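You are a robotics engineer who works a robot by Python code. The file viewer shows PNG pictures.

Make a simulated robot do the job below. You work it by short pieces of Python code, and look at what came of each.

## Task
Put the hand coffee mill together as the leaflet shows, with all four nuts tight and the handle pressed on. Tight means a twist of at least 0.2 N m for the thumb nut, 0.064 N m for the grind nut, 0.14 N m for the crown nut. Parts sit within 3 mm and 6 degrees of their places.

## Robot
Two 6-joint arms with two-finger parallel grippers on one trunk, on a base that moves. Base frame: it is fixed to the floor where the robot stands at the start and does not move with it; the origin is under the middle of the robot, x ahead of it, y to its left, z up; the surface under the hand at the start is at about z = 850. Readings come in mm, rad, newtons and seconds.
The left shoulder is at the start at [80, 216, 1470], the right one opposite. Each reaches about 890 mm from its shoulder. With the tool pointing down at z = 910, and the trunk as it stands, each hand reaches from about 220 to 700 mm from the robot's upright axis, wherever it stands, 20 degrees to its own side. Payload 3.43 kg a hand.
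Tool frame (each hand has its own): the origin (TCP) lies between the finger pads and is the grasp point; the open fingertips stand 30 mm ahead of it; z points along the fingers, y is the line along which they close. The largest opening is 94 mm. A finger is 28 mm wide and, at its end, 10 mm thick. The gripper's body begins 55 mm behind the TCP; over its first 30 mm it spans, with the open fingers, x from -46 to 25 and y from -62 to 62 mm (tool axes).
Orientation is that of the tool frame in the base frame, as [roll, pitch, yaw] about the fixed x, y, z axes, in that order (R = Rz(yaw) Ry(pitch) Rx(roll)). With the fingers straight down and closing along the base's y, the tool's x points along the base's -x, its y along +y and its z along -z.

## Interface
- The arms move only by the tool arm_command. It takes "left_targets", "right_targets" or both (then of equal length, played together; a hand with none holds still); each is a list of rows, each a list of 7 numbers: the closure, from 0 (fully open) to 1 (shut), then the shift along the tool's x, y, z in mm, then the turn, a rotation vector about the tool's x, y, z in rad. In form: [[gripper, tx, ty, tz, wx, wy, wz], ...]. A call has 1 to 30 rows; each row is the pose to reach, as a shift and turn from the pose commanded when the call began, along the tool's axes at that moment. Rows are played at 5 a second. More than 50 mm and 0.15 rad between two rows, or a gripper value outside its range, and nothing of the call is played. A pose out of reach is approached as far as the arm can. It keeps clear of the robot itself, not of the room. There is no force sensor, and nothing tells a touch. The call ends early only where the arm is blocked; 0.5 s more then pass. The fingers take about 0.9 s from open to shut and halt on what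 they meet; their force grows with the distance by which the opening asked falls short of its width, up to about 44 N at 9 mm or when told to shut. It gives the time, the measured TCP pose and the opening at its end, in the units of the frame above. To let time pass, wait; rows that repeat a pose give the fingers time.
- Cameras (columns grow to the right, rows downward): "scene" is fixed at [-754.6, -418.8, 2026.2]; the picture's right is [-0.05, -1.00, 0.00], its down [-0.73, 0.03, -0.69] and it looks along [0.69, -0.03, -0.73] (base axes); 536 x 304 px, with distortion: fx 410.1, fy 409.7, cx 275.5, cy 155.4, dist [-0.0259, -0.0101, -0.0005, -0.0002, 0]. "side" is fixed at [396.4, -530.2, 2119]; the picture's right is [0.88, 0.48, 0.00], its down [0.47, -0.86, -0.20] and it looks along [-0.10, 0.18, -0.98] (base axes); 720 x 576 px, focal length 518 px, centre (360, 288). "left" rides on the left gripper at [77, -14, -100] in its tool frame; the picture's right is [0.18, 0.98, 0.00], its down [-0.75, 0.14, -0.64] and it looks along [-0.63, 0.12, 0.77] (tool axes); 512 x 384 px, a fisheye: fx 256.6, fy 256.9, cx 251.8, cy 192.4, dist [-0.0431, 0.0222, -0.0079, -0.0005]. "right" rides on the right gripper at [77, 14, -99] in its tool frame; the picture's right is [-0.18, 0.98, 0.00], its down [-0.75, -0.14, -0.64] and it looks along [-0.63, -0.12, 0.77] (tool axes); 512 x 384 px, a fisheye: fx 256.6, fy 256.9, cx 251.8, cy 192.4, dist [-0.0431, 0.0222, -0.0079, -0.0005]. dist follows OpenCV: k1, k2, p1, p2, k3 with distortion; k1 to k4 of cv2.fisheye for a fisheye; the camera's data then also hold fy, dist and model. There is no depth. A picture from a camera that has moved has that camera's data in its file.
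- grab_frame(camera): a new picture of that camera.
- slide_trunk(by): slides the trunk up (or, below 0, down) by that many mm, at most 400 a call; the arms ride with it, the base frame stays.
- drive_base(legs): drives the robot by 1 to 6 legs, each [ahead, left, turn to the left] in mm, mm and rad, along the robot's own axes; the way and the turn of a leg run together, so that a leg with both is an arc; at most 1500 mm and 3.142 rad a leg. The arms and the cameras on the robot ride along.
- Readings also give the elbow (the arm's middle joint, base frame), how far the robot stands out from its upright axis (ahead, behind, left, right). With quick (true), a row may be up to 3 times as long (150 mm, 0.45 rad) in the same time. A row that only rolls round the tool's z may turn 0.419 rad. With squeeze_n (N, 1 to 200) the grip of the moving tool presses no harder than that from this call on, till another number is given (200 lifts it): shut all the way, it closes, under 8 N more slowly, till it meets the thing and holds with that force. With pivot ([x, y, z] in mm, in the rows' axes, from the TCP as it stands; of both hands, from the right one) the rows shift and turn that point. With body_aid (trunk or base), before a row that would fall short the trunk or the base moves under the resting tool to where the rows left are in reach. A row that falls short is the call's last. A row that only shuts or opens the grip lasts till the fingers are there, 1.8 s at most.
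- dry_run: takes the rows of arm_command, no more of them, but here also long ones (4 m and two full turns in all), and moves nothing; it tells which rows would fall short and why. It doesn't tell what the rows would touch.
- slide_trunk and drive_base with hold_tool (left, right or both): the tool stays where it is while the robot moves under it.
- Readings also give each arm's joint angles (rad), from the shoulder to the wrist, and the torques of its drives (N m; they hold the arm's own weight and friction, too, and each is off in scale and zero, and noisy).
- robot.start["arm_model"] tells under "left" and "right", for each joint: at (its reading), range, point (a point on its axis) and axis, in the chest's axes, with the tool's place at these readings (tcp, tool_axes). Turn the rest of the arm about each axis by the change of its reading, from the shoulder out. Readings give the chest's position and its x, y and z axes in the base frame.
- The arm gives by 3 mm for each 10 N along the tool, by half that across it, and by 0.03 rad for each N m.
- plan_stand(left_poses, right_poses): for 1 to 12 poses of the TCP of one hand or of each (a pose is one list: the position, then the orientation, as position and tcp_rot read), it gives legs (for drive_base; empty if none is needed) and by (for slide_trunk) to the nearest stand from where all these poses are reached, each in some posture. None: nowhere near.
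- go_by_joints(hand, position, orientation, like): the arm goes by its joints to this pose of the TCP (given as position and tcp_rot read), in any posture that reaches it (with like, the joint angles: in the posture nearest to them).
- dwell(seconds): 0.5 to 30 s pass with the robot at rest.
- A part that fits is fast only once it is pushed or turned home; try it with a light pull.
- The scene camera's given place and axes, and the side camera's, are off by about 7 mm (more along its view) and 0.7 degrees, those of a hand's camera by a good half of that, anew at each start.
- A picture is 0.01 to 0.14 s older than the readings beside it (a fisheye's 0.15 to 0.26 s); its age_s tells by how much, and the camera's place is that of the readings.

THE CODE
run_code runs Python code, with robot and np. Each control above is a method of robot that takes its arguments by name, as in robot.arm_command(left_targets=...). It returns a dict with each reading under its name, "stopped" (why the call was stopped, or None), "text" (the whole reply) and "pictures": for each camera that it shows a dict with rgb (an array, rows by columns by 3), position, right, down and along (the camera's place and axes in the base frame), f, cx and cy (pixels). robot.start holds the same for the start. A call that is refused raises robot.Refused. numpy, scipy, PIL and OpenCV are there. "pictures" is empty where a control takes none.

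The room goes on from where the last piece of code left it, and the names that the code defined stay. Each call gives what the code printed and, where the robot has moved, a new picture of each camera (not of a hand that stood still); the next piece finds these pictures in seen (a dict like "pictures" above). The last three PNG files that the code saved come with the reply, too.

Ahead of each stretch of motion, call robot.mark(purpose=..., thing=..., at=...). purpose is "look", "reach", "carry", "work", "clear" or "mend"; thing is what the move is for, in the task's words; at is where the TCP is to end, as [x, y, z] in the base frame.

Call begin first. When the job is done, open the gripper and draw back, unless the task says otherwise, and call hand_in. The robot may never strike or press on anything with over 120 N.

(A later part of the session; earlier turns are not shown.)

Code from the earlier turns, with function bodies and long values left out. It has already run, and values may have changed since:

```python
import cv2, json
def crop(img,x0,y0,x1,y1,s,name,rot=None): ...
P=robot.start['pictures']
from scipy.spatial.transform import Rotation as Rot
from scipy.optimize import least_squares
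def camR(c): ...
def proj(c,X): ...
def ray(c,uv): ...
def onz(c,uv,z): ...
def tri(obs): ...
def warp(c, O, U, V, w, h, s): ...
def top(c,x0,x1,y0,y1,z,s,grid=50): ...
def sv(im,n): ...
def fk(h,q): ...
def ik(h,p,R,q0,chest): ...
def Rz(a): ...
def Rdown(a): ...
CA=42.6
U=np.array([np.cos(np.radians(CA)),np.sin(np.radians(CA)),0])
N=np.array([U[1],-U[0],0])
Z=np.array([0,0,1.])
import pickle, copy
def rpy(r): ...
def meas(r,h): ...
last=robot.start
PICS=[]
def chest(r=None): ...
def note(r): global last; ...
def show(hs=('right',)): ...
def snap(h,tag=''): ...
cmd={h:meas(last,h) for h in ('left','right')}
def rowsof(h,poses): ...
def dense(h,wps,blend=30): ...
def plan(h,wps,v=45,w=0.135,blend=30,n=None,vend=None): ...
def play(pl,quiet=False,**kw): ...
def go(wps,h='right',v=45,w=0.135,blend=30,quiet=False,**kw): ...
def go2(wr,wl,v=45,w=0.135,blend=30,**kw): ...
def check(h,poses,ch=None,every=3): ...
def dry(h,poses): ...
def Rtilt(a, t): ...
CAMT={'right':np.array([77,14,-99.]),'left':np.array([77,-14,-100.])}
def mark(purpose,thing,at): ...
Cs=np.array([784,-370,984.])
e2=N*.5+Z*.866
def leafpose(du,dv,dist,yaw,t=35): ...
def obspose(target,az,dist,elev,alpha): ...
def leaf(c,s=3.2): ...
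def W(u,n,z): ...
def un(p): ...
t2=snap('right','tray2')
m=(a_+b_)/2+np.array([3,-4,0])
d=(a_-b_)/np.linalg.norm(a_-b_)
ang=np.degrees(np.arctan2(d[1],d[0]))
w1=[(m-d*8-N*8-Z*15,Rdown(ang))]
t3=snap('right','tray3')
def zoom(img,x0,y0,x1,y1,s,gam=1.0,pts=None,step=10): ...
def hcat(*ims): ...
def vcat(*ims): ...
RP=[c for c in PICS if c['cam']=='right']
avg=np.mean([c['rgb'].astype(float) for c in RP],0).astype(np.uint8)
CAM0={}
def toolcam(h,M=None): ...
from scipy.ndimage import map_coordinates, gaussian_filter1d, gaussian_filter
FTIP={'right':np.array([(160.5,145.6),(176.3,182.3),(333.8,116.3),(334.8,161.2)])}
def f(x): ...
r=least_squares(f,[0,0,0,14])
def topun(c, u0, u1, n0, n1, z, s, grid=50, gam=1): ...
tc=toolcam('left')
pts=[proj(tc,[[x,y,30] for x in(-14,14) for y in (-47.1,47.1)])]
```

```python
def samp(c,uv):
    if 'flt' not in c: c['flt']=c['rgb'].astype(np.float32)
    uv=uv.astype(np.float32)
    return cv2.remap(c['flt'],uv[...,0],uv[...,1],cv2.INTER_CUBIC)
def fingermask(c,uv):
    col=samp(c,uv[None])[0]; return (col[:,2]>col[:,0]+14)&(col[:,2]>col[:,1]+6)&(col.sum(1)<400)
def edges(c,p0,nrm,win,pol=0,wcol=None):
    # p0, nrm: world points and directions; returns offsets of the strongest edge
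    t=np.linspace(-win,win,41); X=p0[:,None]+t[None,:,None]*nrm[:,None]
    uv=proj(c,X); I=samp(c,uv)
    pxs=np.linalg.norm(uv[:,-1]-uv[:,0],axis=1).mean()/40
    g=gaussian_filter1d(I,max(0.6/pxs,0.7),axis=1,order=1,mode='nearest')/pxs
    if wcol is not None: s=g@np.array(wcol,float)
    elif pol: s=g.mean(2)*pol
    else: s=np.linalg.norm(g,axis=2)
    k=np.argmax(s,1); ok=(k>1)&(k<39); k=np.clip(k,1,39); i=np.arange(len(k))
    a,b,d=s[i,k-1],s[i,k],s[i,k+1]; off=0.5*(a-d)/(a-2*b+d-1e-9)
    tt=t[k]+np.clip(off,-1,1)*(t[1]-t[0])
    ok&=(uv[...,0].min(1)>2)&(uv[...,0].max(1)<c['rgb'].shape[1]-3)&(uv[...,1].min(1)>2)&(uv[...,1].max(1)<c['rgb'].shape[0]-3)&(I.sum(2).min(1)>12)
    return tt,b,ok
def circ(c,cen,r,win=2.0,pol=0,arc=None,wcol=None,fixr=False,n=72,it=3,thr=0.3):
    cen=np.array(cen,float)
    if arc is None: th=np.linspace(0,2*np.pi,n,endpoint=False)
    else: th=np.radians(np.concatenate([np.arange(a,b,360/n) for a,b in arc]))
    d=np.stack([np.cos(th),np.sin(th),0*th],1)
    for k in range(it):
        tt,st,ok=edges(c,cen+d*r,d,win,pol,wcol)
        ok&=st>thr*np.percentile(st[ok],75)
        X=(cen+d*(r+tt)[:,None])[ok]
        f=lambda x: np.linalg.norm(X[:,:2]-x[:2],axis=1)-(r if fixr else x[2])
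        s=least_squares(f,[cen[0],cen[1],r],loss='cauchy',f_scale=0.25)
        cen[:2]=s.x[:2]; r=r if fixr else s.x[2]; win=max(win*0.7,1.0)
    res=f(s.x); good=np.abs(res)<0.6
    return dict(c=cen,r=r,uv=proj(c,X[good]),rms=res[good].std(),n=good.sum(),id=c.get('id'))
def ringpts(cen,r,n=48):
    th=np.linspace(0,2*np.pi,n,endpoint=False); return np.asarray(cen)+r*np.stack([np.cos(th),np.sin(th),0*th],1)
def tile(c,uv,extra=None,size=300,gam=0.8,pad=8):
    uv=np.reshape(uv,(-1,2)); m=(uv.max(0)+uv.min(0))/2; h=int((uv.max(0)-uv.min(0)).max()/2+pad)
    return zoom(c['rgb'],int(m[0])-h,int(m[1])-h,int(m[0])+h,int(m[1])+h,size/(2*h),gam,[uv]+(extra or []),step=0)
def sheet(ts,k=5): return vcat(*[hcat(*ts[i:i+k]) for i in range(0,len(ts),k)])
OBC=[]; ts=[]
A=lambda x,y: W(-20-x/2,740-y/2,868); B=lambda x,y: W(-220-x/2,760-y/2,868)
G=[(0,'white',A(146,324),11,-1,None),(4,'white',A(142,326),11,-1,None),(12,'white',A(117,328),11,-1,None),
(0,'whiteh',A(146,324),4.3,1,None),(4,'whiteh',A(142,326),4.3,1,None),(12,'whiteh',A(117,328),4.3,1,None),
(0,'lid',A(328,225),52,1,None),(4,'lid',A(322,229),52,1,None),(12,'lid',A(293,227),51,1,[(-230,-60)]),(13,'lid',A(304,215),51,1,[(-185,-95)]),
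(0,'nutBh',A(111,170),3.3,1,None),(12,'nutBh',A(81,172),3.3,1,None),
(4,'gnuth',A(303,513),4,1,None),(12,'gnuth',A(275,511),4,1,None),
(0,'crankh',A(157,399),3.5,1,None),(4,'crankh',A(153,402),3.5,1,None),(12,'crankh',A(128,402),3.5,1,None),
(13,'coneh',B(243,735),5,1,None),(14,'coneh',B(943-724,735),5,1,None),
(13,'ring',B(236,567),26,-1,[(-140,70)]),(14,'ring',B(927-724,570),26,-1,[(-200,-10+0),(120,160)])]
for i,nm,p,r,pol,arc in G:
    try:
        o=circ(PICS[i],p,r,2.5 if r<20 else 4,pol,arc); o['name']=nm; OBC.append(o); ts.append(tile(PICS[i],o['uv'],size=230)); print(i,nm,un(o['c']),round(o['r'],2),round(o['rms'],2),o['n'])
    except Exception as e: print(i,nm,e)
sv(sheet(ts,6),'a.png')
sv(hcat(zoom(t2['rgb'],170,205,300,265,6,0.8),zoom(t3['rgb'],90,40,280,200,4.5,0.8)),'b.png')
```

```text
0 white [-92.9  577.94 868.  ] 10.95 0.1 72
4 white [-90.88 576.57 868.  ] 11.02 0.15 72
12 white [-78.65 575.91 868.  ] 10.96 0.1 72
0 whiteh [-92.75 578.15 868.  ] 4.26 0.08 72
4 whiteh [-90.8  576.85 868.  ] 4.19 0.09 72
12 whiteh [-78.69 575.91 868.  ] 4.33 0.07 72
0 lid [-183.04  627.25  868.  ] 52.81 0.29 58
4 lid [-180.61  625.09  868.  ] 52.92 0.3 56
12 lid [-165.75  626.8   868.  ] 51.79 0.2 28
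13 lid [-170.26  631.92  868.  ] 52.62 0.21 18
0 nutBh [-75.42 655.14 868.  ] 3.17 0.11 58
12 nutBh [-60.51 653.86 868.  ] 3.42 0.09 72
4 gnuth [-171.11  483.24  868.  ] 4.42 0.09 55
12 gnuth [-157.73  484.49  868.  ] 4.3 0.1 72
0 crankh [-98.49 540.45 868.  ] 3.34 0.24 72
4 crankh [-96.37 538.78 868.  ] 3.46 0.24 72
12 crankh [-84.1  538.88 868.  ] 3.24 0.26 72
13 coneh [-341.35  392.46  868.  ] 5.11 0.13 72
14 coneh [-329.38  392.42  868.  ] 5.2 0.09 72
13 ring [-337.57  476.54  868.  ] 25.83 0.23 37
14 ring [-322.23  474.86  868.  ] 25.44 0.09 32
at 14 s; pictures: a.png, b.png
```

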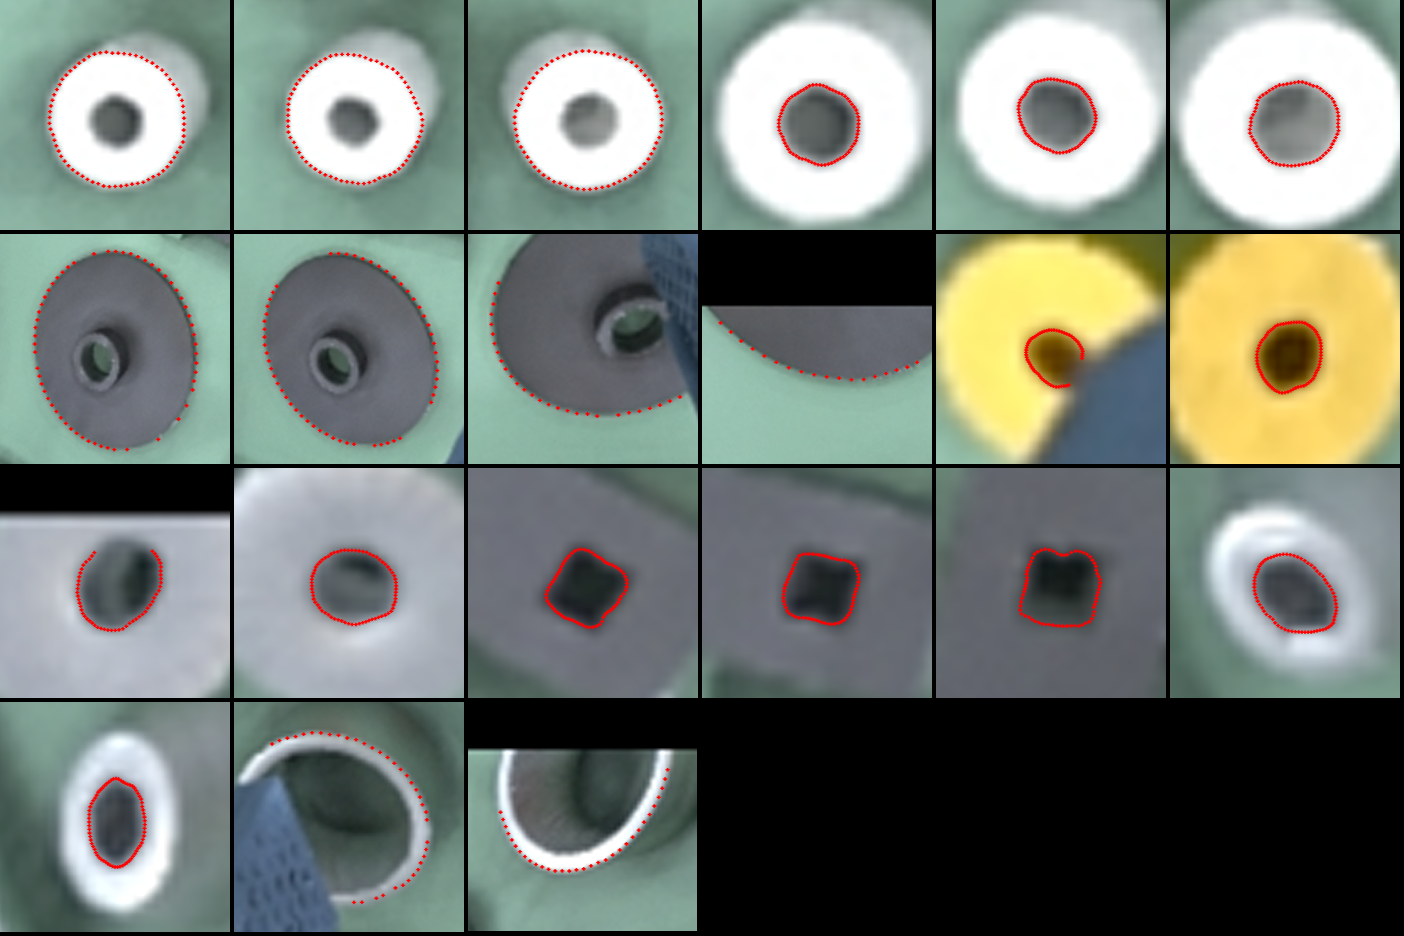

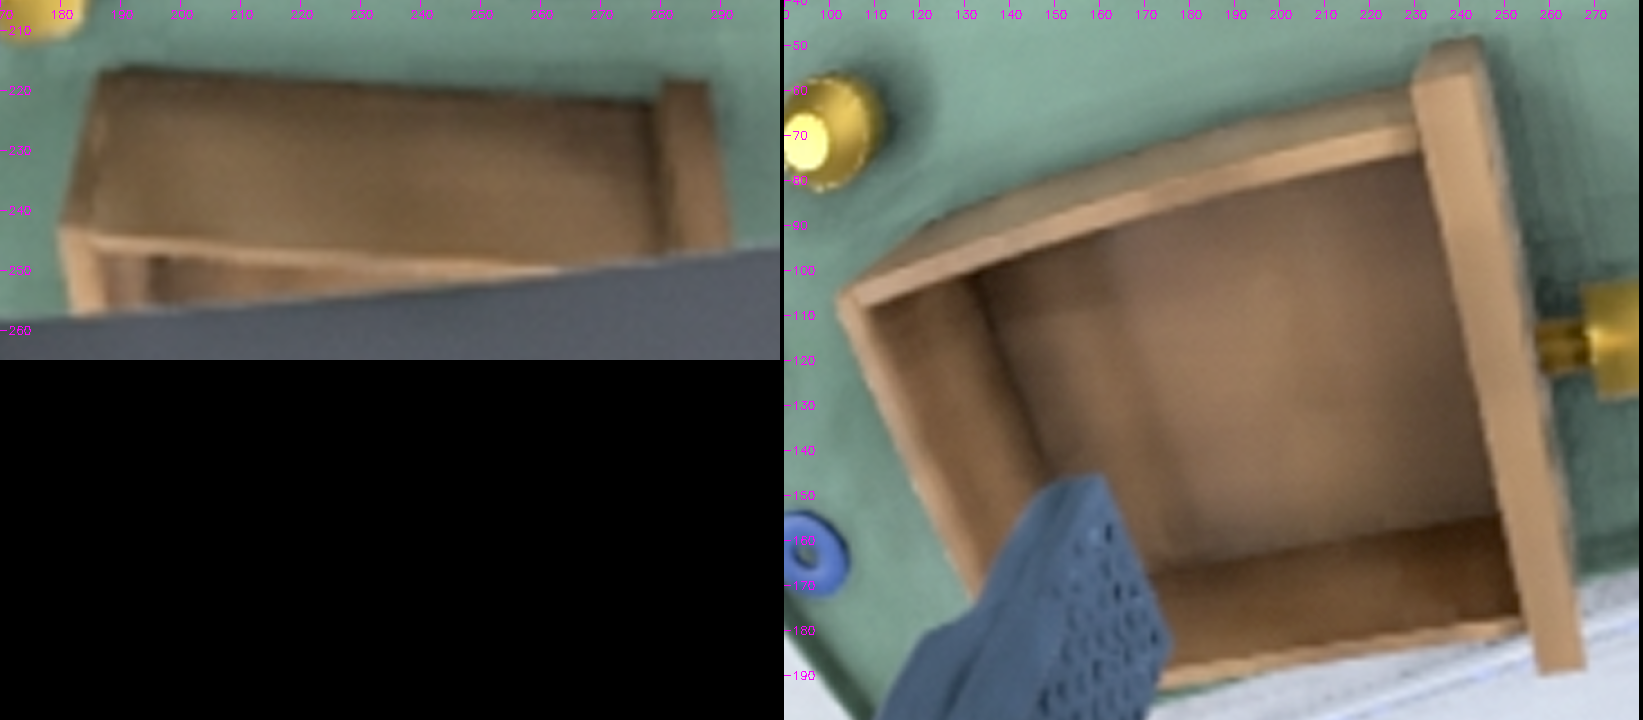

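```python
OBP=[]  # (pic id, name, uv, sigma)
sL=3.0
O_=Cs+U*225+e2*160
def handmask(h):
    m=np.zeros((384,512),np.uint8)
    if h=='right': poly=[(55,384),(62,300),(70,255),(112,178),(147,140),(165,140),(182,182),(162,252),(355,228),(329,165),(328,110),(355,108),(388,138),(450,225),(470,384)]
    else: poly=[(50,384),(60,240),(80,205),(120,142),(152,114),(176,115),(174,168),(153,226),(330,250),(314,182),(332,142),(352,145),(382,182),(420,255),(440,384)]
    cv2.fillPoly(m,[np.array(poly,np.int32)],255); return m
def rect(i):
    c=PICS[i]; im=warp(c,O_,-U,-e2,450,320,sL)
    v=((handmask(c['cam'])==0)&(cv2.erode((c['rgb'].sum(2)>10).astype(np.uint8),np.ones((7,7)))>0)).astype(np.uint8)*255; v[:3]=0; v[:,:3]=0; v[:,-3:]=0
    c2=dict(c); c2['rgb']=v; mk=warp(c2,O_,-U,-e2,450,320,sL)>250
    g=cv2.cvtColor(im,cv2.COLOR_RGB2GRAY).astype(np.float32); g=gaussian_filter(g,2.0); g=g/gaussian_filter(g,25).clip(1)
    return g,mk,im
RE={i:rect(i) for i in (1,5,9,8,10,11)}
# grid crossings of the leaflet
cnt=0
for ix in range(7):
  for iy in range(1,4):
    ref=None
    x0=(48+232*ix)/3.2*sL; y0=(112+229*iy)/3.2*sL
    for i in (10,8,11,5,1,9):
        g,mk,_=RE[i]; h=42; x,y=int(x0),int(y0)
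        if ref is None:
            if i in(8,10,11) and x-h>0 and mk[y-h:y+h,x-h:x+h].all(): ref=g[y-h:y+h,x-h:x+h]; pos=(x,y)
            else: continue
        else:
            S_=42; xa,ya=max(x-h-S_,0),y-h-S_
            rr=cv2.matchTemplate(g[ya:y+h+S_,xa:x+h+S_],ref,cv2.TM_CCOEFF_NORMED); _,mx,_,(a,b)=cv2.minMaxLoc(rr)
            if mx<0.8 or a in(0,rr.shape[1]-1) or b in(0,rr.shape[0]-1): continue
            da=.5*(rr[b,a-1]-rr[b,a+1])/(rr[b,a-1]-2*mx+rr[b,a+1]); db=.5*(rr[b-1,a]-rr[b+1,a])/(rr[b-1,a]-2*mx+rr[b+1,a])
            pos=(xa+a+da+h,ya+b+db+h)
            if not mk[int(pos[1])-h:int(pos[1])+h,int(pos[0])-h:int(pos[0])+h].all(): continue
        OBP.append((i,f'L{ix}_{iy}',proj(PICS[i],O_-U*pos[0]/sL-e2*pos[1]/sL),0.3))
from collections import Counter
cn=Counter(o[1] for o in OBP); OBP=[o for o in OBP if cn[o[1]]>1]; print(Counter(o[0] for o in OBP),len(set(o[1] for o in OBP)))
sv(zoom(PICS[1]['rgb'],160,40,330,225,7,0.7),'a.png'); sv(zoom(PICS[5]['rgb'],225,0,420,165,7,0.7),'b.png'); sv(zoom(PICS[9]['rgb'],185,20,365,155,8,0.6),'c.png')
```

```text
Counter({8: 12, 10: 10, 9: 7, 5: 6, 11: 5, 1: 3}) 14
at 14 s; pictures: a.png, b.png, c.png
```

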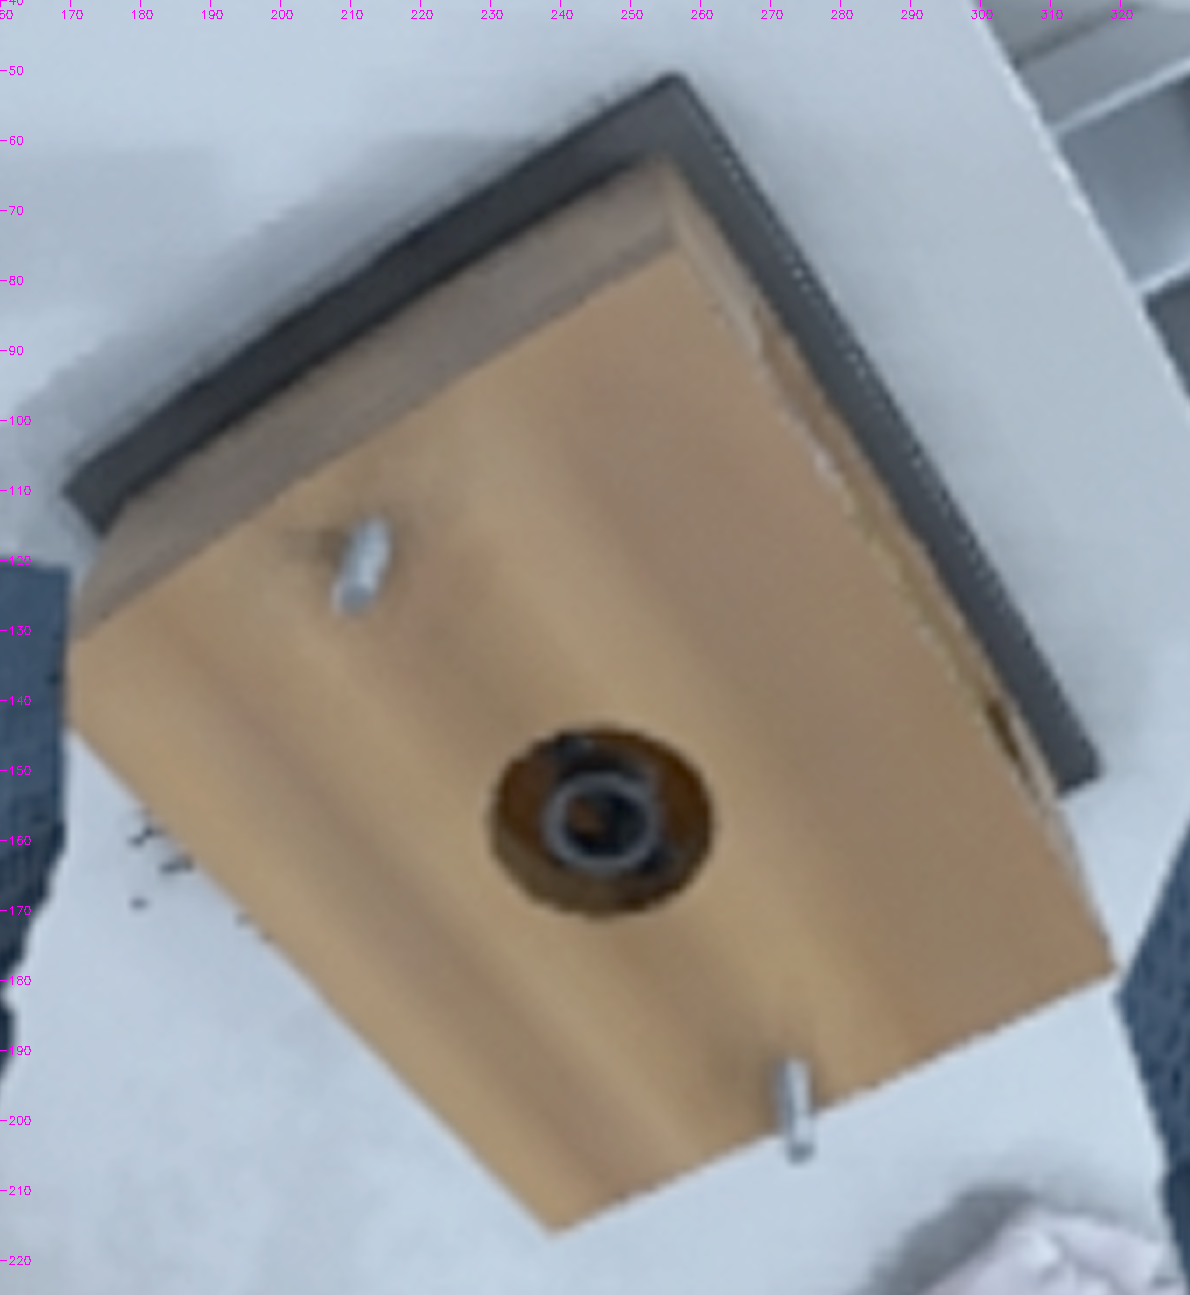

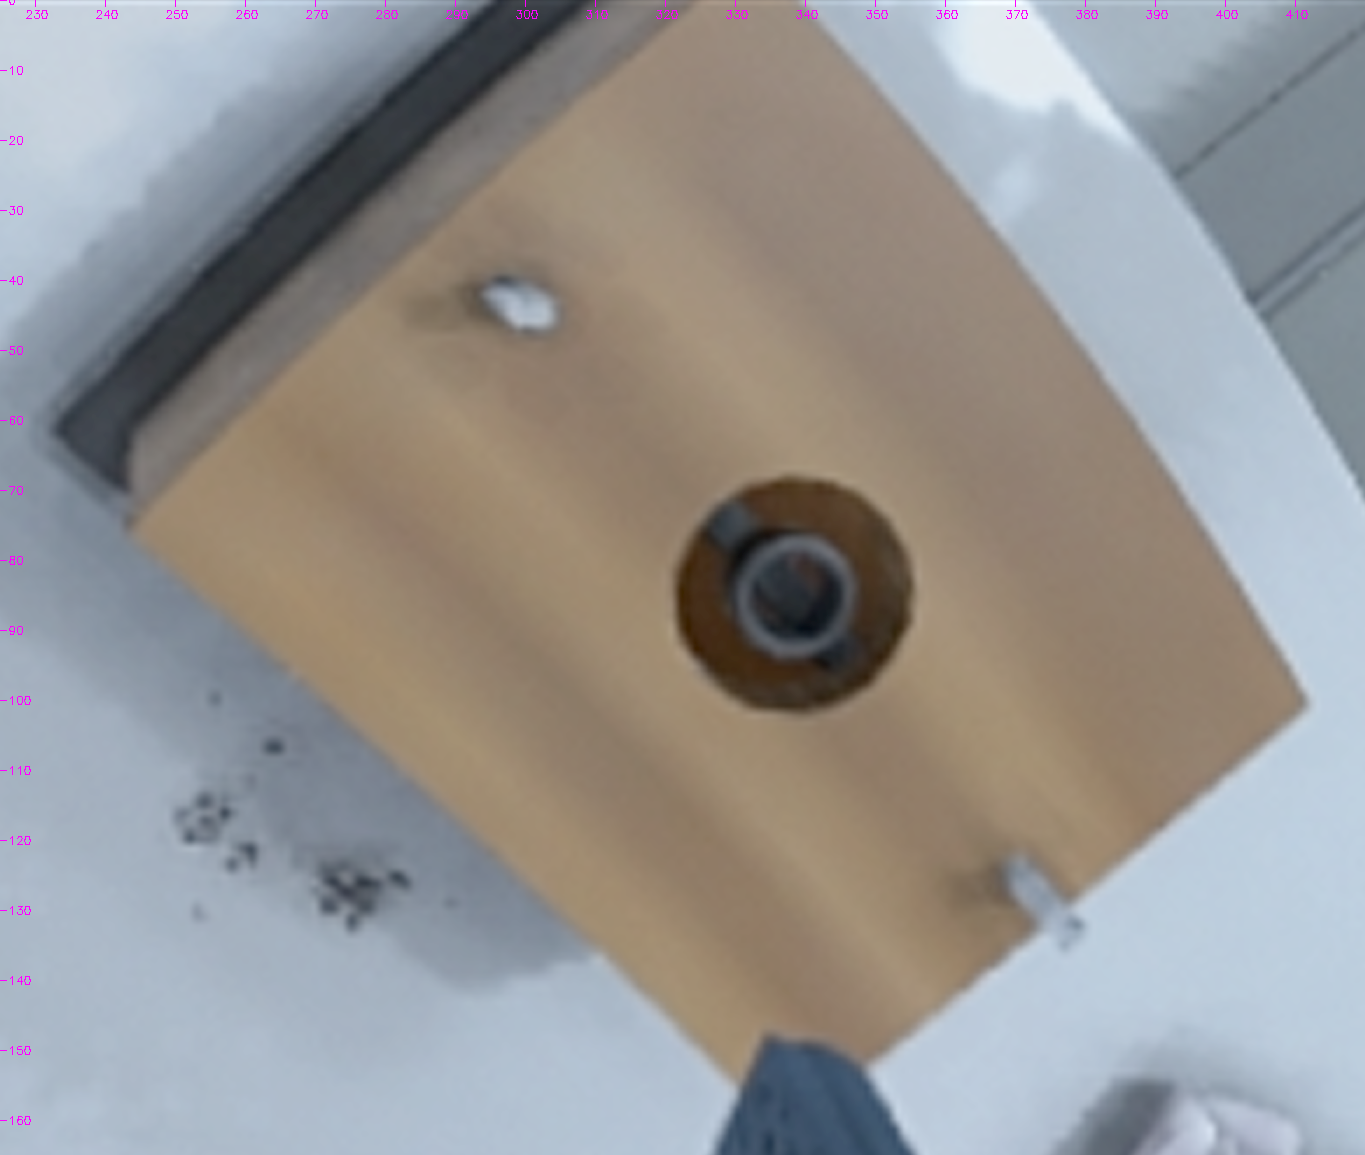

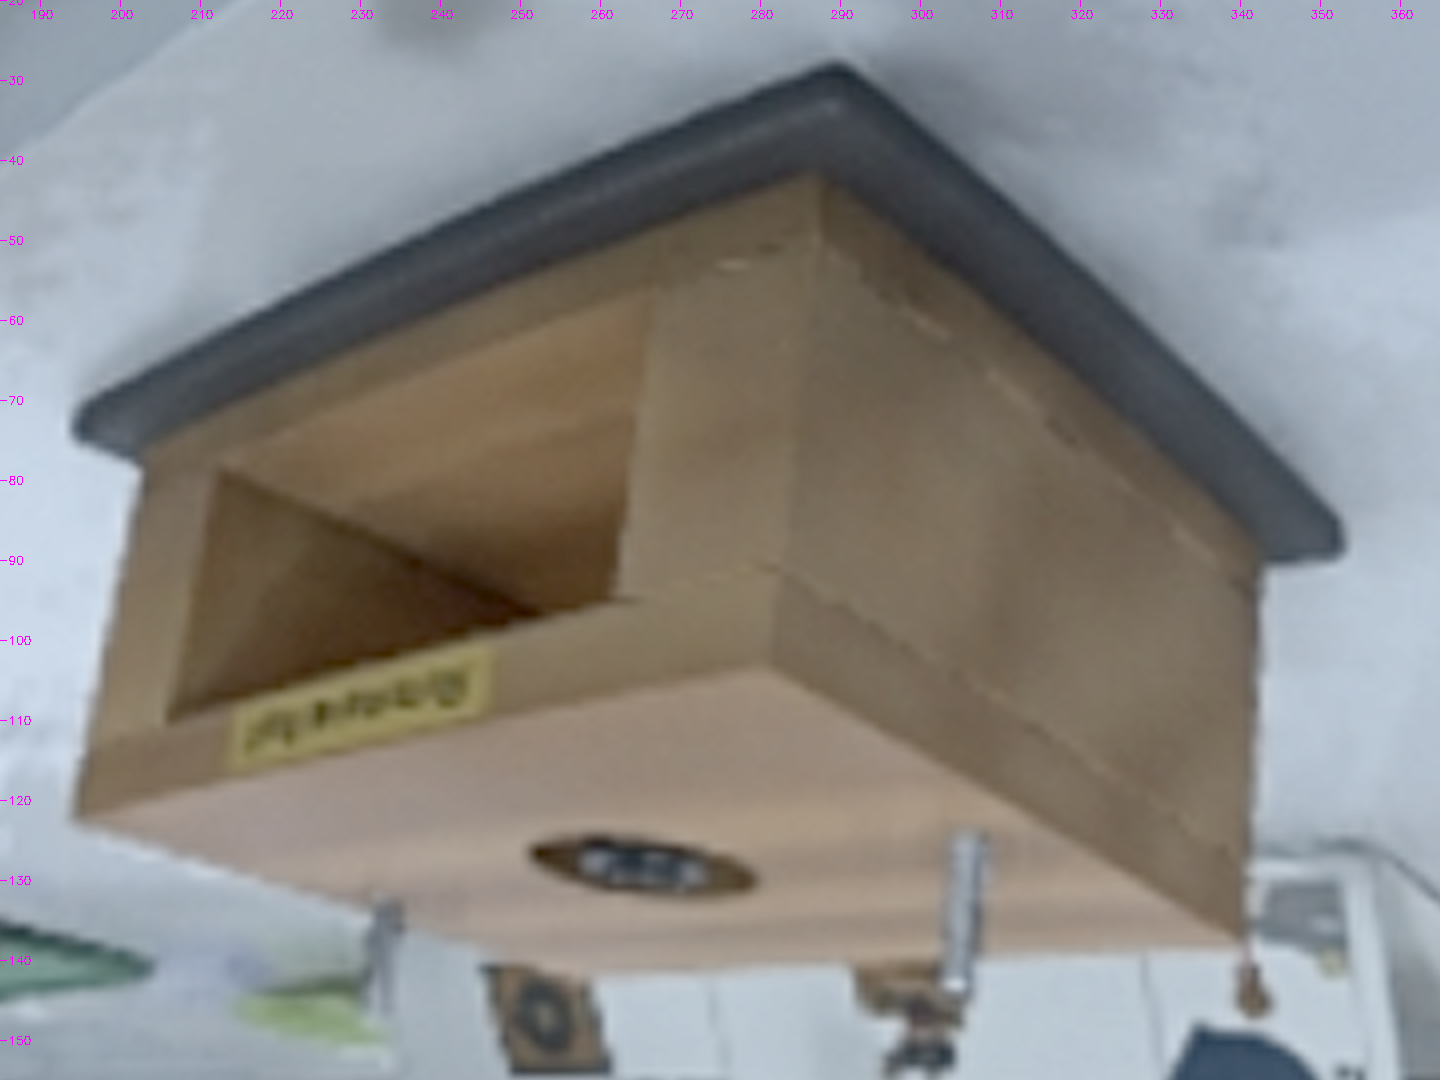

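```python
from scipy.sparse import lil_matrix
CAM0['right']=(np.array([76.7,14.2,-99.4]),CAM0['right'][1]); CAM0['left']=(np.array([76.7,-14.2,-99.4]),CAM0['left'][1])
MOUNT=copy.deepcopy(CAM0)
def tcp_est(c):
    if 'raw' not in c: c['raw']=(c['position'].copy(),camR(c).T.copy())
    t,R=CAM0[c['cam']]; R2=c['raw'][1]@R.T; p1,R1=c['tcp']
    Rm=Rot.from_matrix([R1,R2]).mean().as_matrix(); p2=c['raw'][0]-Rm@t
    return (p1+p2)/2,Rm
def posed(c,pose,M=None):
    t,R=M or MOUNT[c['cam']]; p,Rt=pose; Rc=Rt@R
    d={k:c[k] for k in ('f','fy','cx','cy','dist','model')}
    d.update(position=p+Rt@t,right=Rc[:,0],down=Rc[:,1],along=Rc[:,2]); return d
def setpose(c,pose):
    tcp_est(c); c['pose']=pose; c.update(posed(c,pose))
FTIP['left']=np.array([(169.8,121.0),(169.3,161.3),(334.2,147.7),(319.0,182.3)])
MP=[(1,'m--',(257.2,75.7)),(1,'m+-',(319.6,178.5)),(1,'m++',(239.2,216.5)),(5,'m-+',(243.3,75.2)),(5,'m+-',(411.9,100.6)),(9,'m--',(194.2,122.5)),(9,'m+-',(281.0,103.3)),(9,'m++',(340.6,137.9)),
(1,'s-',(210.5,125.3)),(1,'s+',(274.2,204.2)),(5,'s-',(301.6,44.4)),(5,'s+',(377.5,133)),(9,'s+',(304.5,143.7)),
(13,'dr_backtop',(179.7,242.7)),(14,'dr_backtop',(101.3,105.7)),(13,'dr_fb',(288.2,218.3)),(14,'dr_fb',(244.6,47.8))]
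OBP=[o for o in OBP if o[1][0]=='L']+[(i,n,np.array(uv),0.45) for i,n,uv in MP]
OBC=[o for o in OBC if o['name']!='mhole']
for i,uv in [(1,(245.8,157.2)),(5,(338.3,84.8)),(9,(265.5,128.3))]:
    o=circ(PICS[i],onz(PICS[i],uv,934),17,3,1,wcol=[1,0.3,0]); o['name']='mhole'; OBC.append(o); print(i,o['c'],o['r'],o['rms'],o['n'])
def millpt(m,n):
    cx,cy,zt,yaw,a,b,sd,sh=m; Rm=Rz(yaw); sg={'+':1,'-':-1}
    if n[0]=='m': return np.array([cx,cy,zt])+Rm@np.array([sg[n[1]]*a,-sg[n[2]]*b,0])
    return np.array([cx,cy,zt])+Rm@np.array([sg[n[1]]*sd,0,sh])
BAS={}
def BA(OBP,OBC,st=0.5,sr=0.0009,verbose=True):
    ids=sorted(set([o[0] for o in OBP]+[o['id'] for o in OBC]))
    nom={i:tcp_est(PICS[i]) for i in ids}
    pn=sorted(set(o[1] for o in OBP if o[1] not in('m--','m+-','m++','m-+','s-','s+'))); cn=sorted(set(o['name'] for o in OBC))
    x0=[np.zeros(12),[14,0.,0.],[698,0,934,42.6,80,62,65,25]]; off={}; k=23
    for i in ids: off[i]=k; k+=6; x0.append(np.zeros(6))
    for n in pn: off['p'+n]=k; k+=3; x0.append(tri([(PICS[o[0]],o[2]) for o in OBP if o[1]==n])[0])
    for n in cn:
        o=[o for o in OBC if o['name']==n][0]; off['c'+n]=k; k+=4; x0.append(np.r_[o['c'],o['r']])
    x0=np.concatenate(x0)
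    def unpack(x):
        M={h:(CAM0[h][0]+x[j:j+3],Rot.from_rotvec(x[j+3:j+6]/200).as_matrix()@CAM0[h][1]) for h,j in (('right',0),('left',6))}
        po={i:(nom[i][0]+x[off[i]:off[i]+3],Rot.from_rotvec(x[off[i]+3:off[i]+6]/200).as_matrix()@nom[i][1]) for i in ids}
        return M,po
    def f(x,parts=False):
        M,po=unpack(x); cs={i:posed(PICS[i],po[i],M[PICS[i]['cam']]) for i in ids}; out={}
        out['mount']=np.r_[x[0:3]/6,x[3:6]/200/0.008,x[6:9]/6,x[9:12]/200/0.008,(x[12]-14)/1,x[13]/1.5,x[14]/0.5]
        for h,wd in (('right',94.2),('left',93.9)):
            w=x[12]; y=wd/2+x[13]; z=30+x[14]
            out['f'+h]=(proj(toolcam(h,M[h]),[[w,-y,z],[-w,-y,z],[w,y,z],[-w,y,z]])-FTIP[h]).ravel()/0.7
        for i in ids: out[f'pose{i}']=np.r_[x[off[i]:off[i]+3]/st,x[off[i]+3:off[i]+6]/200/sr]
        for i in ids:
            ob=[o for o in OBP if o[0]==i]
            if ob:
                X=np.array([x[off['p'+o[1]]:off['p'+o[1]]+3] if 'p'+o[1] in off else millpt(x[15:23],o[1]) for o in ob])
                out[f'pts{i}']=((proj(cs[i],X)-np.array([o[2] for o in ob]))/np.array([o[3] for o in ob])[:,None]).ravel()
        for j,o in enumerate(OBC):
            v=x[off['c'+o['name']]:off['c'+o['name']]+4].copy()
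            if o['name']=='mhole': v[:3]=x[15:18]
            uv=o['uv'][::max(1,len(o['uv'])//16)]
            X=onz(cs[o['id']],uv,v[2]); out[f"c{o['id']}{o['name']}"]=(np.linalg.norm(X[:,:2]-v[:2],axis=1)-v[3])/o.get('sig',0.45)
        return out if parts else np.concatenate(list(out.values()))
    s=least_squares(f,x0,loss='soft_l1',f_scale=1.5,max_nfev=25)
    x=s.x; M,po=unpack(x); cov=np.linalg.pinv(s.jac.T@s.jac); sd=np.sqrt(np.diag(cov))
    print('right',x[:3],np.degrees(x[3:6]/200),'sd',sd[:3],np.degrees(sd[3:6]/200)); print('left',x[6:9],np.degrees(x[9:12]/200),'sd',sd[6:9],np.degrees(sd[9:12]/200))
    print('finger',x[12:15],sd[12:15]); print('mill',x[15:23],sd[15:23])
    if verbose:
        print({k:round(float(np.sqrt((v**2).mean())),1) for k,v in f(x,True).items()})
        for n in cn: v=x[off['c'+n]:off['c'+n]+4]; print(n,un(v[:3]),round(v[3],2),sd[off['c'+n]:off['c'+n]+3])
        for n in pn:
            if n[0]!='L': print(n,un(x[off['p'+n]:off['p'+n]+3]))
    return dict(M=M,po=po,mill=x[15:23],x=x,off=off)
import time; t0=time.time()
sol=BA(OBP,OBC); print(time.time()-t0)
```

```text
1 [697.67  -1.52 934.  ] 19.717952370435537 0.1496052941760033 72
5 [696.46   1.4  934.  ] 19.722379752936707 0.1547946900209601 72
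9 [693.85  13.7  934.  ] 18.29905090513518 0.20210565784621926 72
code17:62: RuntimeWarning: invalid value encountered in sqrt
  x=s.x; M,po=unpack(x); cov=np.linalg.pinv(s.jac.T@s.jac); sd=np.sqrt(np.diag(cov))
right [-2.32 -1.1   5.86] [-0.1  -0.68 -0.26] sd [0.94 0.72 1.07] [0.13 0.16 0.16]
left [ 1.06 -0.01  1.71] [-0.54 -0.45  0.29] sd [0.66 0.52 1.01] [0.1  0.12 0.15]
finger [14.03  1.4   0.34] [0.23 0.41 0.56]
mill [696.12   2.17 934.51  42.65  79.25  64.43  65.64  23.49] [0.54 0.84 0.8  0.2  0.37 0.33 0.35 0.5 ]
{'mount': 0.7, 'fright': 3.4, 'fleft': 0.7, 'pose0': 0.5, 'pose1': 1.7, 'pose4': 0.7, 'pose5': 2.4, 'pose8': 0.9, 'pose9': 1.1, 'pose10': 1.4, 'pose11': 2.8, 'pose12': 5.8, 'pose13': 1.1, 'pose14': 2.6, 'pts1': 0.7, 'pts5': 2.0, 'pts8': 2.4, 'pts9': 2.3, 'pts10': 1.1, 'pts11': 1.1, 'pts13': 1.2, 'pts14': 1.1, 'c0white': 0.3, 'c4white': 0.4, 'c12white': 0.4, 'c0whiteh': 0.2, 'c4whiteh': 0.4, 'c12whiteh': 0.5, 'c0lid': 0.9, 'c4lid': 1.4, 'c12lid': 1.2, 'c13lid': 0.5, 'c0nutBh': 0.4, 'c12nutBh': 0.5, 'c4gnuth': 0.4, 'c12gnuth': 0.4, 'c0crankh': 0.6, 'c4crankh': 0.6, 'c12crankh': 0.6, 'c13coneh': 0.3, 'c14coneh': 0.3, 'c13ring': 0.5, 'c14ring': 0.6, 'c1mhole': 0.4, 'c5mhole': 0.7, 'c9mhole': 0.9}
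coneh [-340.61  399.04  872.62] 4.89 [1.44 1.24 1.63]
crankh [-92.51 541.49 867.54] 3.28 [0.85 0.97 3.25]
gnuth [-165.93  487.64  865.58] 4.32 [0.9 0.8 2.9]
lid [-175.55  628.85  864.71] 51.94 [0.91 1.36 2.87]
mhole [512.53 473.35 934.  ] 19.54 [nan nan nan]
nutBh [-69.71 653.95 867.68] 3.2 [2.07 2.07 4.17]
ring [-334.27  480.36  876.9 ] 24.26 [1.16 1.   1.56]
white [-86.49 576.86 870.6 ] 10.6 [1.1  1.23 3.25]
whiteh [-86.23 576.53 871.76] 4.08 [1.1  1.24 3.25]
dr_backtop [-430.1   467.96  898.82]
dr_fb [-440.25  590.31  858.29]
41.495277881622314
at 14 s; pictures: none, as the robot has not moved
```

```python
def camray(c,uv):
    d={k:c[k] for k in ('f','fy','cx','cy','dist','model')}; d.update(position=np.zeros(3),right=[1,0,0],down=[0,1,0],along=[0,0,1]); return ray(d,uv)
def tangent(r):
    a=np.cross([0,1.,0],r); a/=np.linalg.norm(a,axis=-1,keepdims=True); return a,np.cross(r,a)
MN=('m--','m+-','m++','m-+','s-','s+')
def BA(OBP,OBC,st=0.5,sr=0.0009,verbose=True,fs=0.7,loss='soft_l1'):
    ids=sorted(set([o[0] for o in OBP]+[o['id'] for o in OBC])); ix={i:k for k,i in enumerate(ids)}
    nom=[tcp_est(PICS[i]) for i in ids]; nP=np.array([a for a,b in nom]); nR=np.array([b for a,b in nom]); hid=np.array([PICS[i]['cam']=='left' for i in ids]).astype(int)
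    pn=sorted(set(o[1] for o in OBP if o[1] not in MN)); cn=sorted(set(o['name'] for o in OBC))
    k1=23+6*len(ids); k2=k1+3*len(pn)
    x0=np.concatenate([np.zeros(12),[14,0.,0.],[697,1,934,42.6,80,64,65,24],np.zeros(6*len(ids))]+[tri([(PICS[o[0]],o[2]) for o in OBP if o[1]==n])[0] for n in pn]+[np.r_[o['c'],o['r']] for n in cn for o in [[o for o in OBC if o['name']==n][0]]])
    pi=np.array([ix[o[0]] for o in OBP]); pj=np.array([(list(MN)+pn).index(o[1]) for o in OBP]); pr=np.array([camray(PICS[o[0]],o[2]) for o in OBP]); pa,pb=tangent(pr); ps=np.array([o[3] for o in OBP])
    ci=[];cj=[];cr=[];csg=[];ck=[]
    for j,o in enumerate(OBC):
        uv=o['uv'][np.linspace(0,len(o['uv'])-1,14).astype(int)]; ci+=[ix[o['id']]]*14; cj+=[cn.index(o['name'])]*14; cr.append(camray(PICS[o['id']],uv)); csg+=[o.get('sig',0.4)]*14; ck+=[j]*14
    ci,cj,csg,ck=map(np.array,(ci,cj,csg,ck)); cr=np.vstack(cr)
    fr={h:camray(P[h],FTIP[h]) for h in FTIP}; ft={h:tangent(fr[h]) for h in fr}
    def unpack(x):
        Mt=np.array([CAM0['right'][0]+x[0:3],CAM0['left'][0]+x[6:9]]); MR=Rot.from_rotvec([x[3:6]/200,x[9:12]/200]).as_matrix()@np.array([CAM0['right'][1],CAM0['left'][1]])
        d=x[23:k1].reshape(-1,6); return Mt,MR,nP+d[:,:3],Rot.from_rotvec(d[:,3:]/200).as_matrix()@nR,d
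    def f(x,parts=False):
        Mt,MR,pp,RR,d=unpack(x); cp=pp+np.einsum('nij,nj->ni',RR,Mt[hid]); cR=RR@MR[hid]
        o1=np.r_[x[0:3]/6,x[3:6]/200/0.008,x[6:9]/6,x[9:12]/200/0.008,(x[12]-14)/1,x[13]/1.5,x[14]/0.5]; o2=[]
        for j,(h,wd) in enumerate((('right',94.2),('left',93.9))):
            w=x[12]; y=wd/2+x[13]; z=30+x[14]; v=(np.array([[w,-y,z],[-w,-y,z],[w,y,z],[-w,y,z]])-Mt[j])@MR[j]; v/=np.linalg.norm(v,axis=1)[:,None]
            o2.append(np.r_[(v*ft[h][0]).sum(1),(v*ft[h][1]).sum(1)]*256/fs)
        o3=d/np.array([st]*3+[sr*200]*3)
        X=np.vstack([[millpt(x[15:23],n) for n in MN],x[k1:k2].reshape(-1,3)])
        v=np.einsum('nji,nj->ni',cR[pi],X[pj]-cp[pi]); v/=np.linalg.norm(v,axis=1)[:,None]
        o4=np.stack([(v*pa).sum(1),(v*pb).sum(1)],1)*256/ps[:,None]
        Cc=x[k2:].reshape(-1,4).copy(); o6=[]
        if 'mhole' in cn: o6=Cc[cn.index('mhole'),:3]-x[15:18]; Cc[cn.index('mhole'),:3]=x[15:18]
        dd=np.einsum('nij,nj->ni',cR[ci],cr); Xc=cp[ci]+dd*((Cc[cj,2]-cp[ci,2])/dd[:,2])[:,None]
        o5=(np.linalg.norm(Xc[:,:2]-Cc[cj,:2],axis=1)-Cc[cj,3])/csg
        if parts: return o1,o2,o3,o4,o5
        return np.concatenate([o1,*o2,o3.ravel(),o4.ravel(),o5,o6])
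    s=least_squares(f,x0,method='lm')
    if loss: s=least_squares(f,s.x,loss=loss,f_scale=2,max_nfev=60,x_scale='jac')
    x=s.x; Mt,MR,pp,RR,d=unpack(x); sd=np.sqrt(np.abs(np.diag(np.linalg.pinv(s.jac.T@s.jac))))
    print('cost',s.cost,len(s.fun))
    print('right',x[:3],np.degrees(x[3:6]/200),'sd',sd[:3],np.degrees(sd[3:6]/200)); print('left',x[6:9],np.degrees(x[9:12]/200),'sd',sd[6:9],np.degrees(sd[9:12]/200))
    print('finger',x[12:15],sd[12:15]); print('mill',x[15:23],sd[15:23])
    Cc=dict(zip(cn,x[k2:].reshape(-1,4))); Pp=dict(zip(pn,x[k1:k2].reshape(-1,3)))
    if verbose:
        o1,o2,o3,o4,o5=f(x,True); print('fing',o2)
        for k,i in enumerate(ids): print(i,PICS[i]['tag'],'dp',d[k,:3],'dr',np.degrees(d[k,3:]/200),'pt rms',np.sqrt((o4[pi==k]**2).mean()).round(1) if (pi==k).any() else '-','c rms',np.sqrt((o5[ci==k]**2).mean()).round(1) if (ci==k).any() else '-')
        print('outliers',[(OBP[j][0],OBP[j][1],o4[j].round(1).tolist()) for j in range(len(OBP)) if np.abs(o4[j]).max()>3])
        for n in cn: print(n,un(Cc[n][:3]),round(Cc[n][3],2))
        for n in pn:
            if n[0]!='L': print(n,un(Pp[n]))
    return dict(M={'right':(Mt[0],MR[0]),'left':(Mt[1],MR[1])},po={i:(pp[k],RR[k]) for k,i in enumerate(ids)},mill=x[15:23],x=x,C=Cc,P=Pp)
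t0=time.time(); sol=BA(OBP,OBC); print(time.time()-t0)
```

```text
cost 76.02677369985 556
right [-6.21 -0.21  9.02] [-0.23 -0.27 -0.41] sd [0.43 0.34 0.7 ] [0.09 0.09 0.1 ]
left [ 1.29 -1.38  2.18] [-0.81 -0.77 -0.17] sd [0.48 0.39 0.72] [0.07 0.09 0.09]
finger [13.74  0.94 -0.19] [0.19 0.26 0.49]
mill [697.57   1.74 935.13  43.13  79.52  64.54  65.96  23.3 ] [0.45 0.5  0.56 0.15 0.31 0.29 0.31 0.43]
fing [array([-1.08, -0.65,  0.72, -0.11, -0.33,  1.23,  0.08, -2.35]), array([ 0.83,  0.67, -0.91, -0.41,  0.16, -0.1 , -0.38,  0.48])]
0 start dp [0.31 0.76 0.16] dr [0.01 0.   0.01] pt rms - c rms 0.5
1 start dp [-0.02  0.24 -0.6 ] dr [0.02 0.02 0.02] pt rms 0.6 c rms 0.4
4 stand dp [ 0.33 -0.42 -0.51] dr [ 0.02 -0.03  0.01] pt rms - c rms 0.5
5 stand dp [-1.58 -1.64  0.36] dr [-0.07  0.02 -0.05] pt rms 0.5 c rms 0.7
8 leaf0 dp [ 0.25  0.45 -0.11] dr [ 0.01 -0.   -0.01] pt rms 0.2 c rms -
9 ob1 dp [0.82 0.08 0.59] dr [-0.03 -0.    0.06] pt rms 0.5 c rms 0.9
10 leaf1 dp [-0.26 -0.15 -0.09] dr [-0.01  0.01  0.  ] pt rms 0.2 c rms -
11 leaf2 dp [ 0.24  0.28 -0.13] dr [ 0.01 -0.01  0.01] pt rms 0.1 c rms -
12 tray1 dp [-0.58 -0.17  0.34] dr [ 0.    0.02 -0.01] pt rms - c rms 0.4
13 tray2 dp [-0.15 -0.07 -0.43] dr [-0.01 -0.01  0.  ] pt rms 0.2 c rms 0.5
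14 tray3 dp [0.04 0.01 0.4 ] dr [ 0.02  0.01 -0.  ] pt rms 0.1 c rms 0.4
outliers []
coneh [-341.77  403.79  871.05] 4.83
crankh [-87.86 540.35 871.2 ] 3.17
gnuth [-161.29  488.91  865.55] 4.21
lid [-175.95  633.79  854.27] 53.51
mhole [514.66 470.89 935.13] 19.59
nutBh [-65.26 649.78 869.86] 3.15
ring [-335.44  484.07  875.16] 23.94
white [-81.79 574.21 874.71] 10.18
whiteh [-81.4  573.66 876.45] 3.92
dr_backtop [-431.6   471.14  894.42]
dr_fb [-441.23  593.69  852.99]
0.9003419876098633
at 14 s; pictures: none, as the robot has not moved
```

```python
def apply(sol):
    MOUNT.update(sol['M'])
    for c in PICS:
        if c['cam'] in MOUNT: setpose(c,sol['po'].get(c['id']) or c.get('pose_fix') or tcp_est(c))
apply(sol)
_snap=snap
def snap(h,tag=''):
    c=_snap(h,tag)
    if h in MOUNT: setpose(c,tcp_est(c))
    return c
def onplane(c,uv,p,n):
    d=ray(c,uv); t=((np.asarray(p)-c['position'])@n)/(d@n); return c['position']+d*t[...,None]
for z in (894.4,898,902):
    print(z,[un(onz(t3,uv,z)) for uv in [(229.7,59.3),(243.3,56.0),(257,189.7),(268.2,188.7)]])
print('box',[un(onz(t3,uv,894.4)) for uv in [(101.3,105.7),(230.5,67.3),(231.3,73.2),(253.3,177),(253.8,180.2),(173,192.2)]])
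for z in (870,875,880): print('knob',z,[un(onz(t3,uv,z)) for uv in [(268,103),(283,102),(286,127.5),(271,128.5)]])
m=sol['mill']; MC=m[:3].copy(); MU=Rz(m[3])@[1,0,0]; MN_=np.array([MU[1],-MU[0],0])
def mm(p): p=np.asarray(p); return np.stack([(p-MC)@MU,(p-MC)@MN_,p[...,2]],-1)
def MW(u,n,z): return np.array([MC[0],MC[1],0])+MU*u+MN_*n+Z*z
print('opening',mm(onplane(PICS[9],np.array([(212.3,78.3),(266.8,56.2),(262,94.8),(205.8,110.3),(287.8,42),(202.8,76.5)]),MC-MN_*m[5],MN_)))
sv(topun(t3,-570,-410,430,630,896,6,10),'a.png')
sv(warp(PICS[9],MW(100,-m[5],945),-MU,-Z,200,105,7),'b.png')
```

```text
894.4 [array([-441.03,  583.53,  894.4 ]), array([-441.86,  593.24,  894.4 ]), array([-559.15,  566.09,  894.4 ]), array([-561.28,  576.19,  894.4 ])]
898 [array([-440.52,  583.98,  898.  ]), array([-441.32,  593.5 ,  898.  ]), array([-556.29,  566.89,  898.  ]), array([-558.38,  576.79,  898.  ])]
902 [array([-439.94,  584.48,  902.  ]), array([-440.73,  593.79,  902.  ]), array([-553.12,  567.78,  902.  ]), array([-555.16,  577.45,  902.  ])]
box [array([-431.58,  471.26,  894.4 ]), array([-446.92,  582.02,  894.4 ]), array([-451.35,  581.04,  894.4 ]), array([-544.27,  567.33,  894.4 ]), array([-547.79,  566.66,  894.4 ]), array([-536.49,  489.26,  894.4 ])]
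knob 870 [array([-491.08,  597.95,  870.  ]), array([-493.88,  610.41,  870.  ]), array([-518.34,  606.68,  870.  ]), array([-515.35,  593.57,  870.  ])]
knob 875 [array([-489.23,  598.16,  875.  ]), array([-491.96,  610.31,  875.  ]), array([-515.83,  606.67,  875.  ]), array([-512.91,  593.88,  875.  ])]
knob 880 [array([-487.38,  598.36,  880.  ]), array([-490.05,  610.22,  880.  ]), array([-513.32,  606.66,  880.  ]), array([-510.47,  594.19,  880.  ])]
opening [[-52.17 -64.54 871.75]
 [ 51.19 -64.54 870.68]
 [ 51.81 -64.54 920.48]
 [-52.89 -64.54 920.9 ]
 [ 80.17 -64.54 860.42]
 [-80.35 -64.54 860.21]]
at 14 s; pictures: a.png, b.png
```

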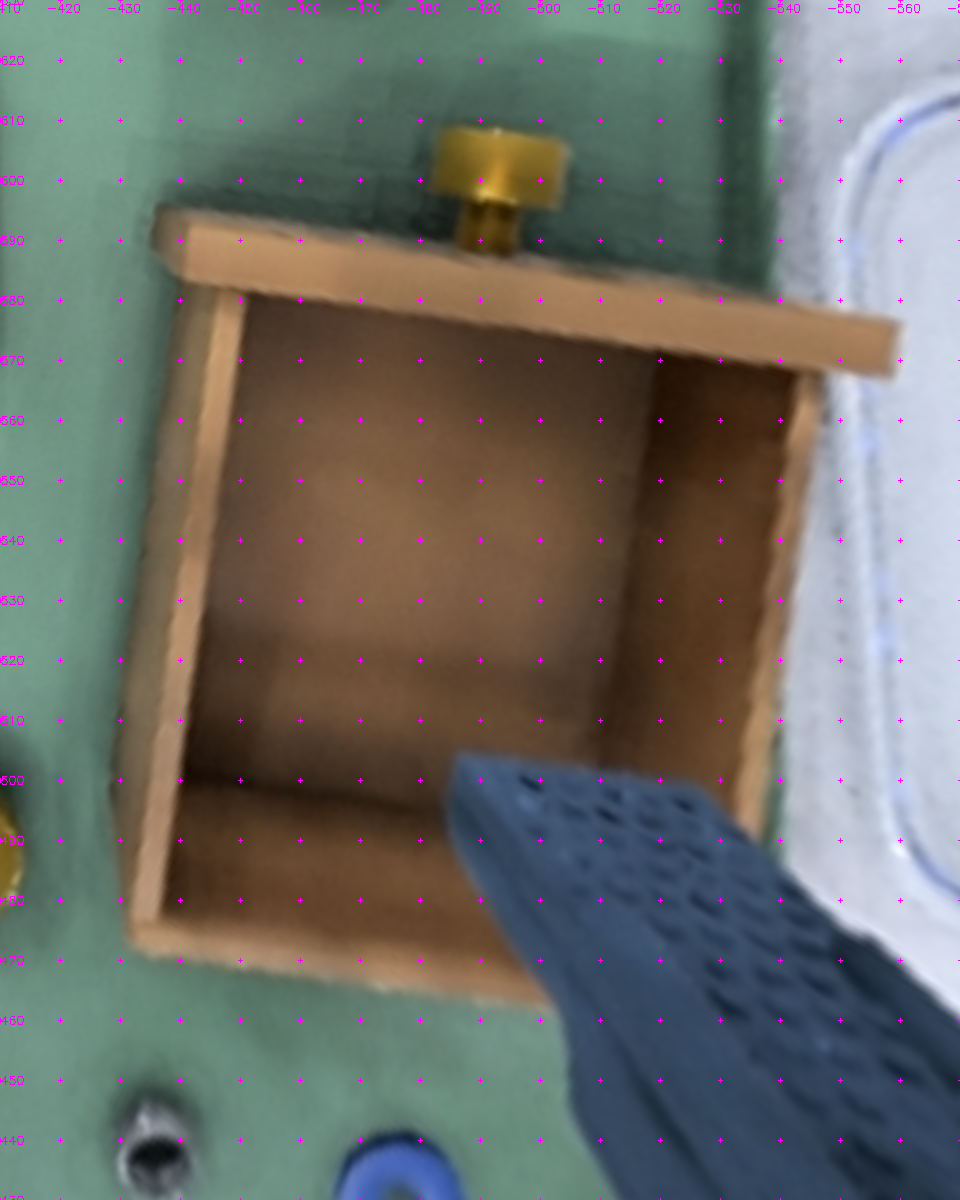

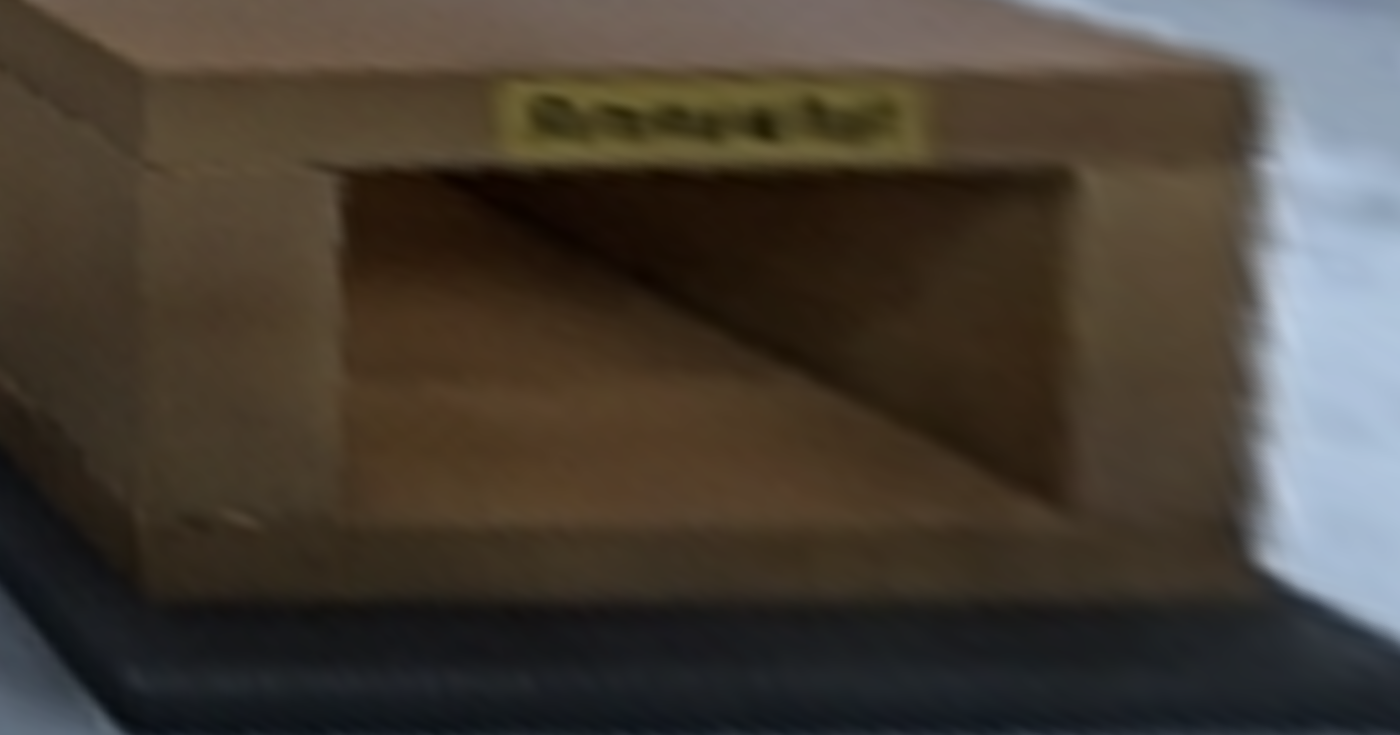

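```python
def aim(c,p,R=None,g=None):
    # command that brings the measured tool of picture c to (p,R)
    pe,Re=c['pose']; pc,Rc=c['cmd']
    return (np.asarray(p,float)-(pe-pc), (Rc if R is None else (Rc@Re.T)@R), g)
def G(w): return 1-w/94.
def trunk(by,hold=None):
    z0=last['chest position'][2]
    r=robot.slide_trunk(by=float(by),**({'hold_tool':hold} if hold else {})); note(r)
    for h in cmd:
        if hold not in (h,'both'): cmd[h]=(cmd[h][0]+Z*by,cmd[h][1])
    show(('right','left')); return r
def setgrip(g,h='right',**kw):
    return play({h:[(cmd[h][0],cmd[h][1],g)]},**kw)
aD=CA+180+8.1
pg=W(-469.5,584.6,914)
mark('reach','drawer',pg)
a=aim(t3,pg+Z*71,Rdown(aD),G(38)); print(a[0]-cmd['right'][0])
go([a],v=8)
trunk(-71)
t4=snap('right','drawer_down'); print(un(t4['pose'][0]))
sv(zoom(t4['rgb'],60,20,450,280,3.6),'a.png')
```

```text
[10.57  8.07 -0.66]
right t 15.0 p [  50.  -748.5  983.5] err [-0.34 -2.03 -0.84] rot err [-0.29  0.03  0.09] w 38.0 q [ 1.44  0.8   0.    0.72 -0.01 -1.52  0.55] chest z 1469.5 stop None
right t 16.5 p [  50.  -747.5  914.4] err [-0.34 -1.03  1.06] rot err [-0.25  0.07 -0.03] w 38.0 q [ 1.44  0.8   0.    0.72 -0.01 -1.51  0.55] chest z 1399.1 stop None
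left t 16.5 p [698.3 212.5 949.6] err [-1.2   0.97  0.9 ] rot err [-0.18 -0.1  -0.03] w 93.9 q [ 0.47  0.38  0.    1.33  0.86 -1.95 -1.72] chest z 1399.1 stop None
[-469.53  584.98  913.89]
at 16 s; pictures: scene, right, left, side, a.png
```

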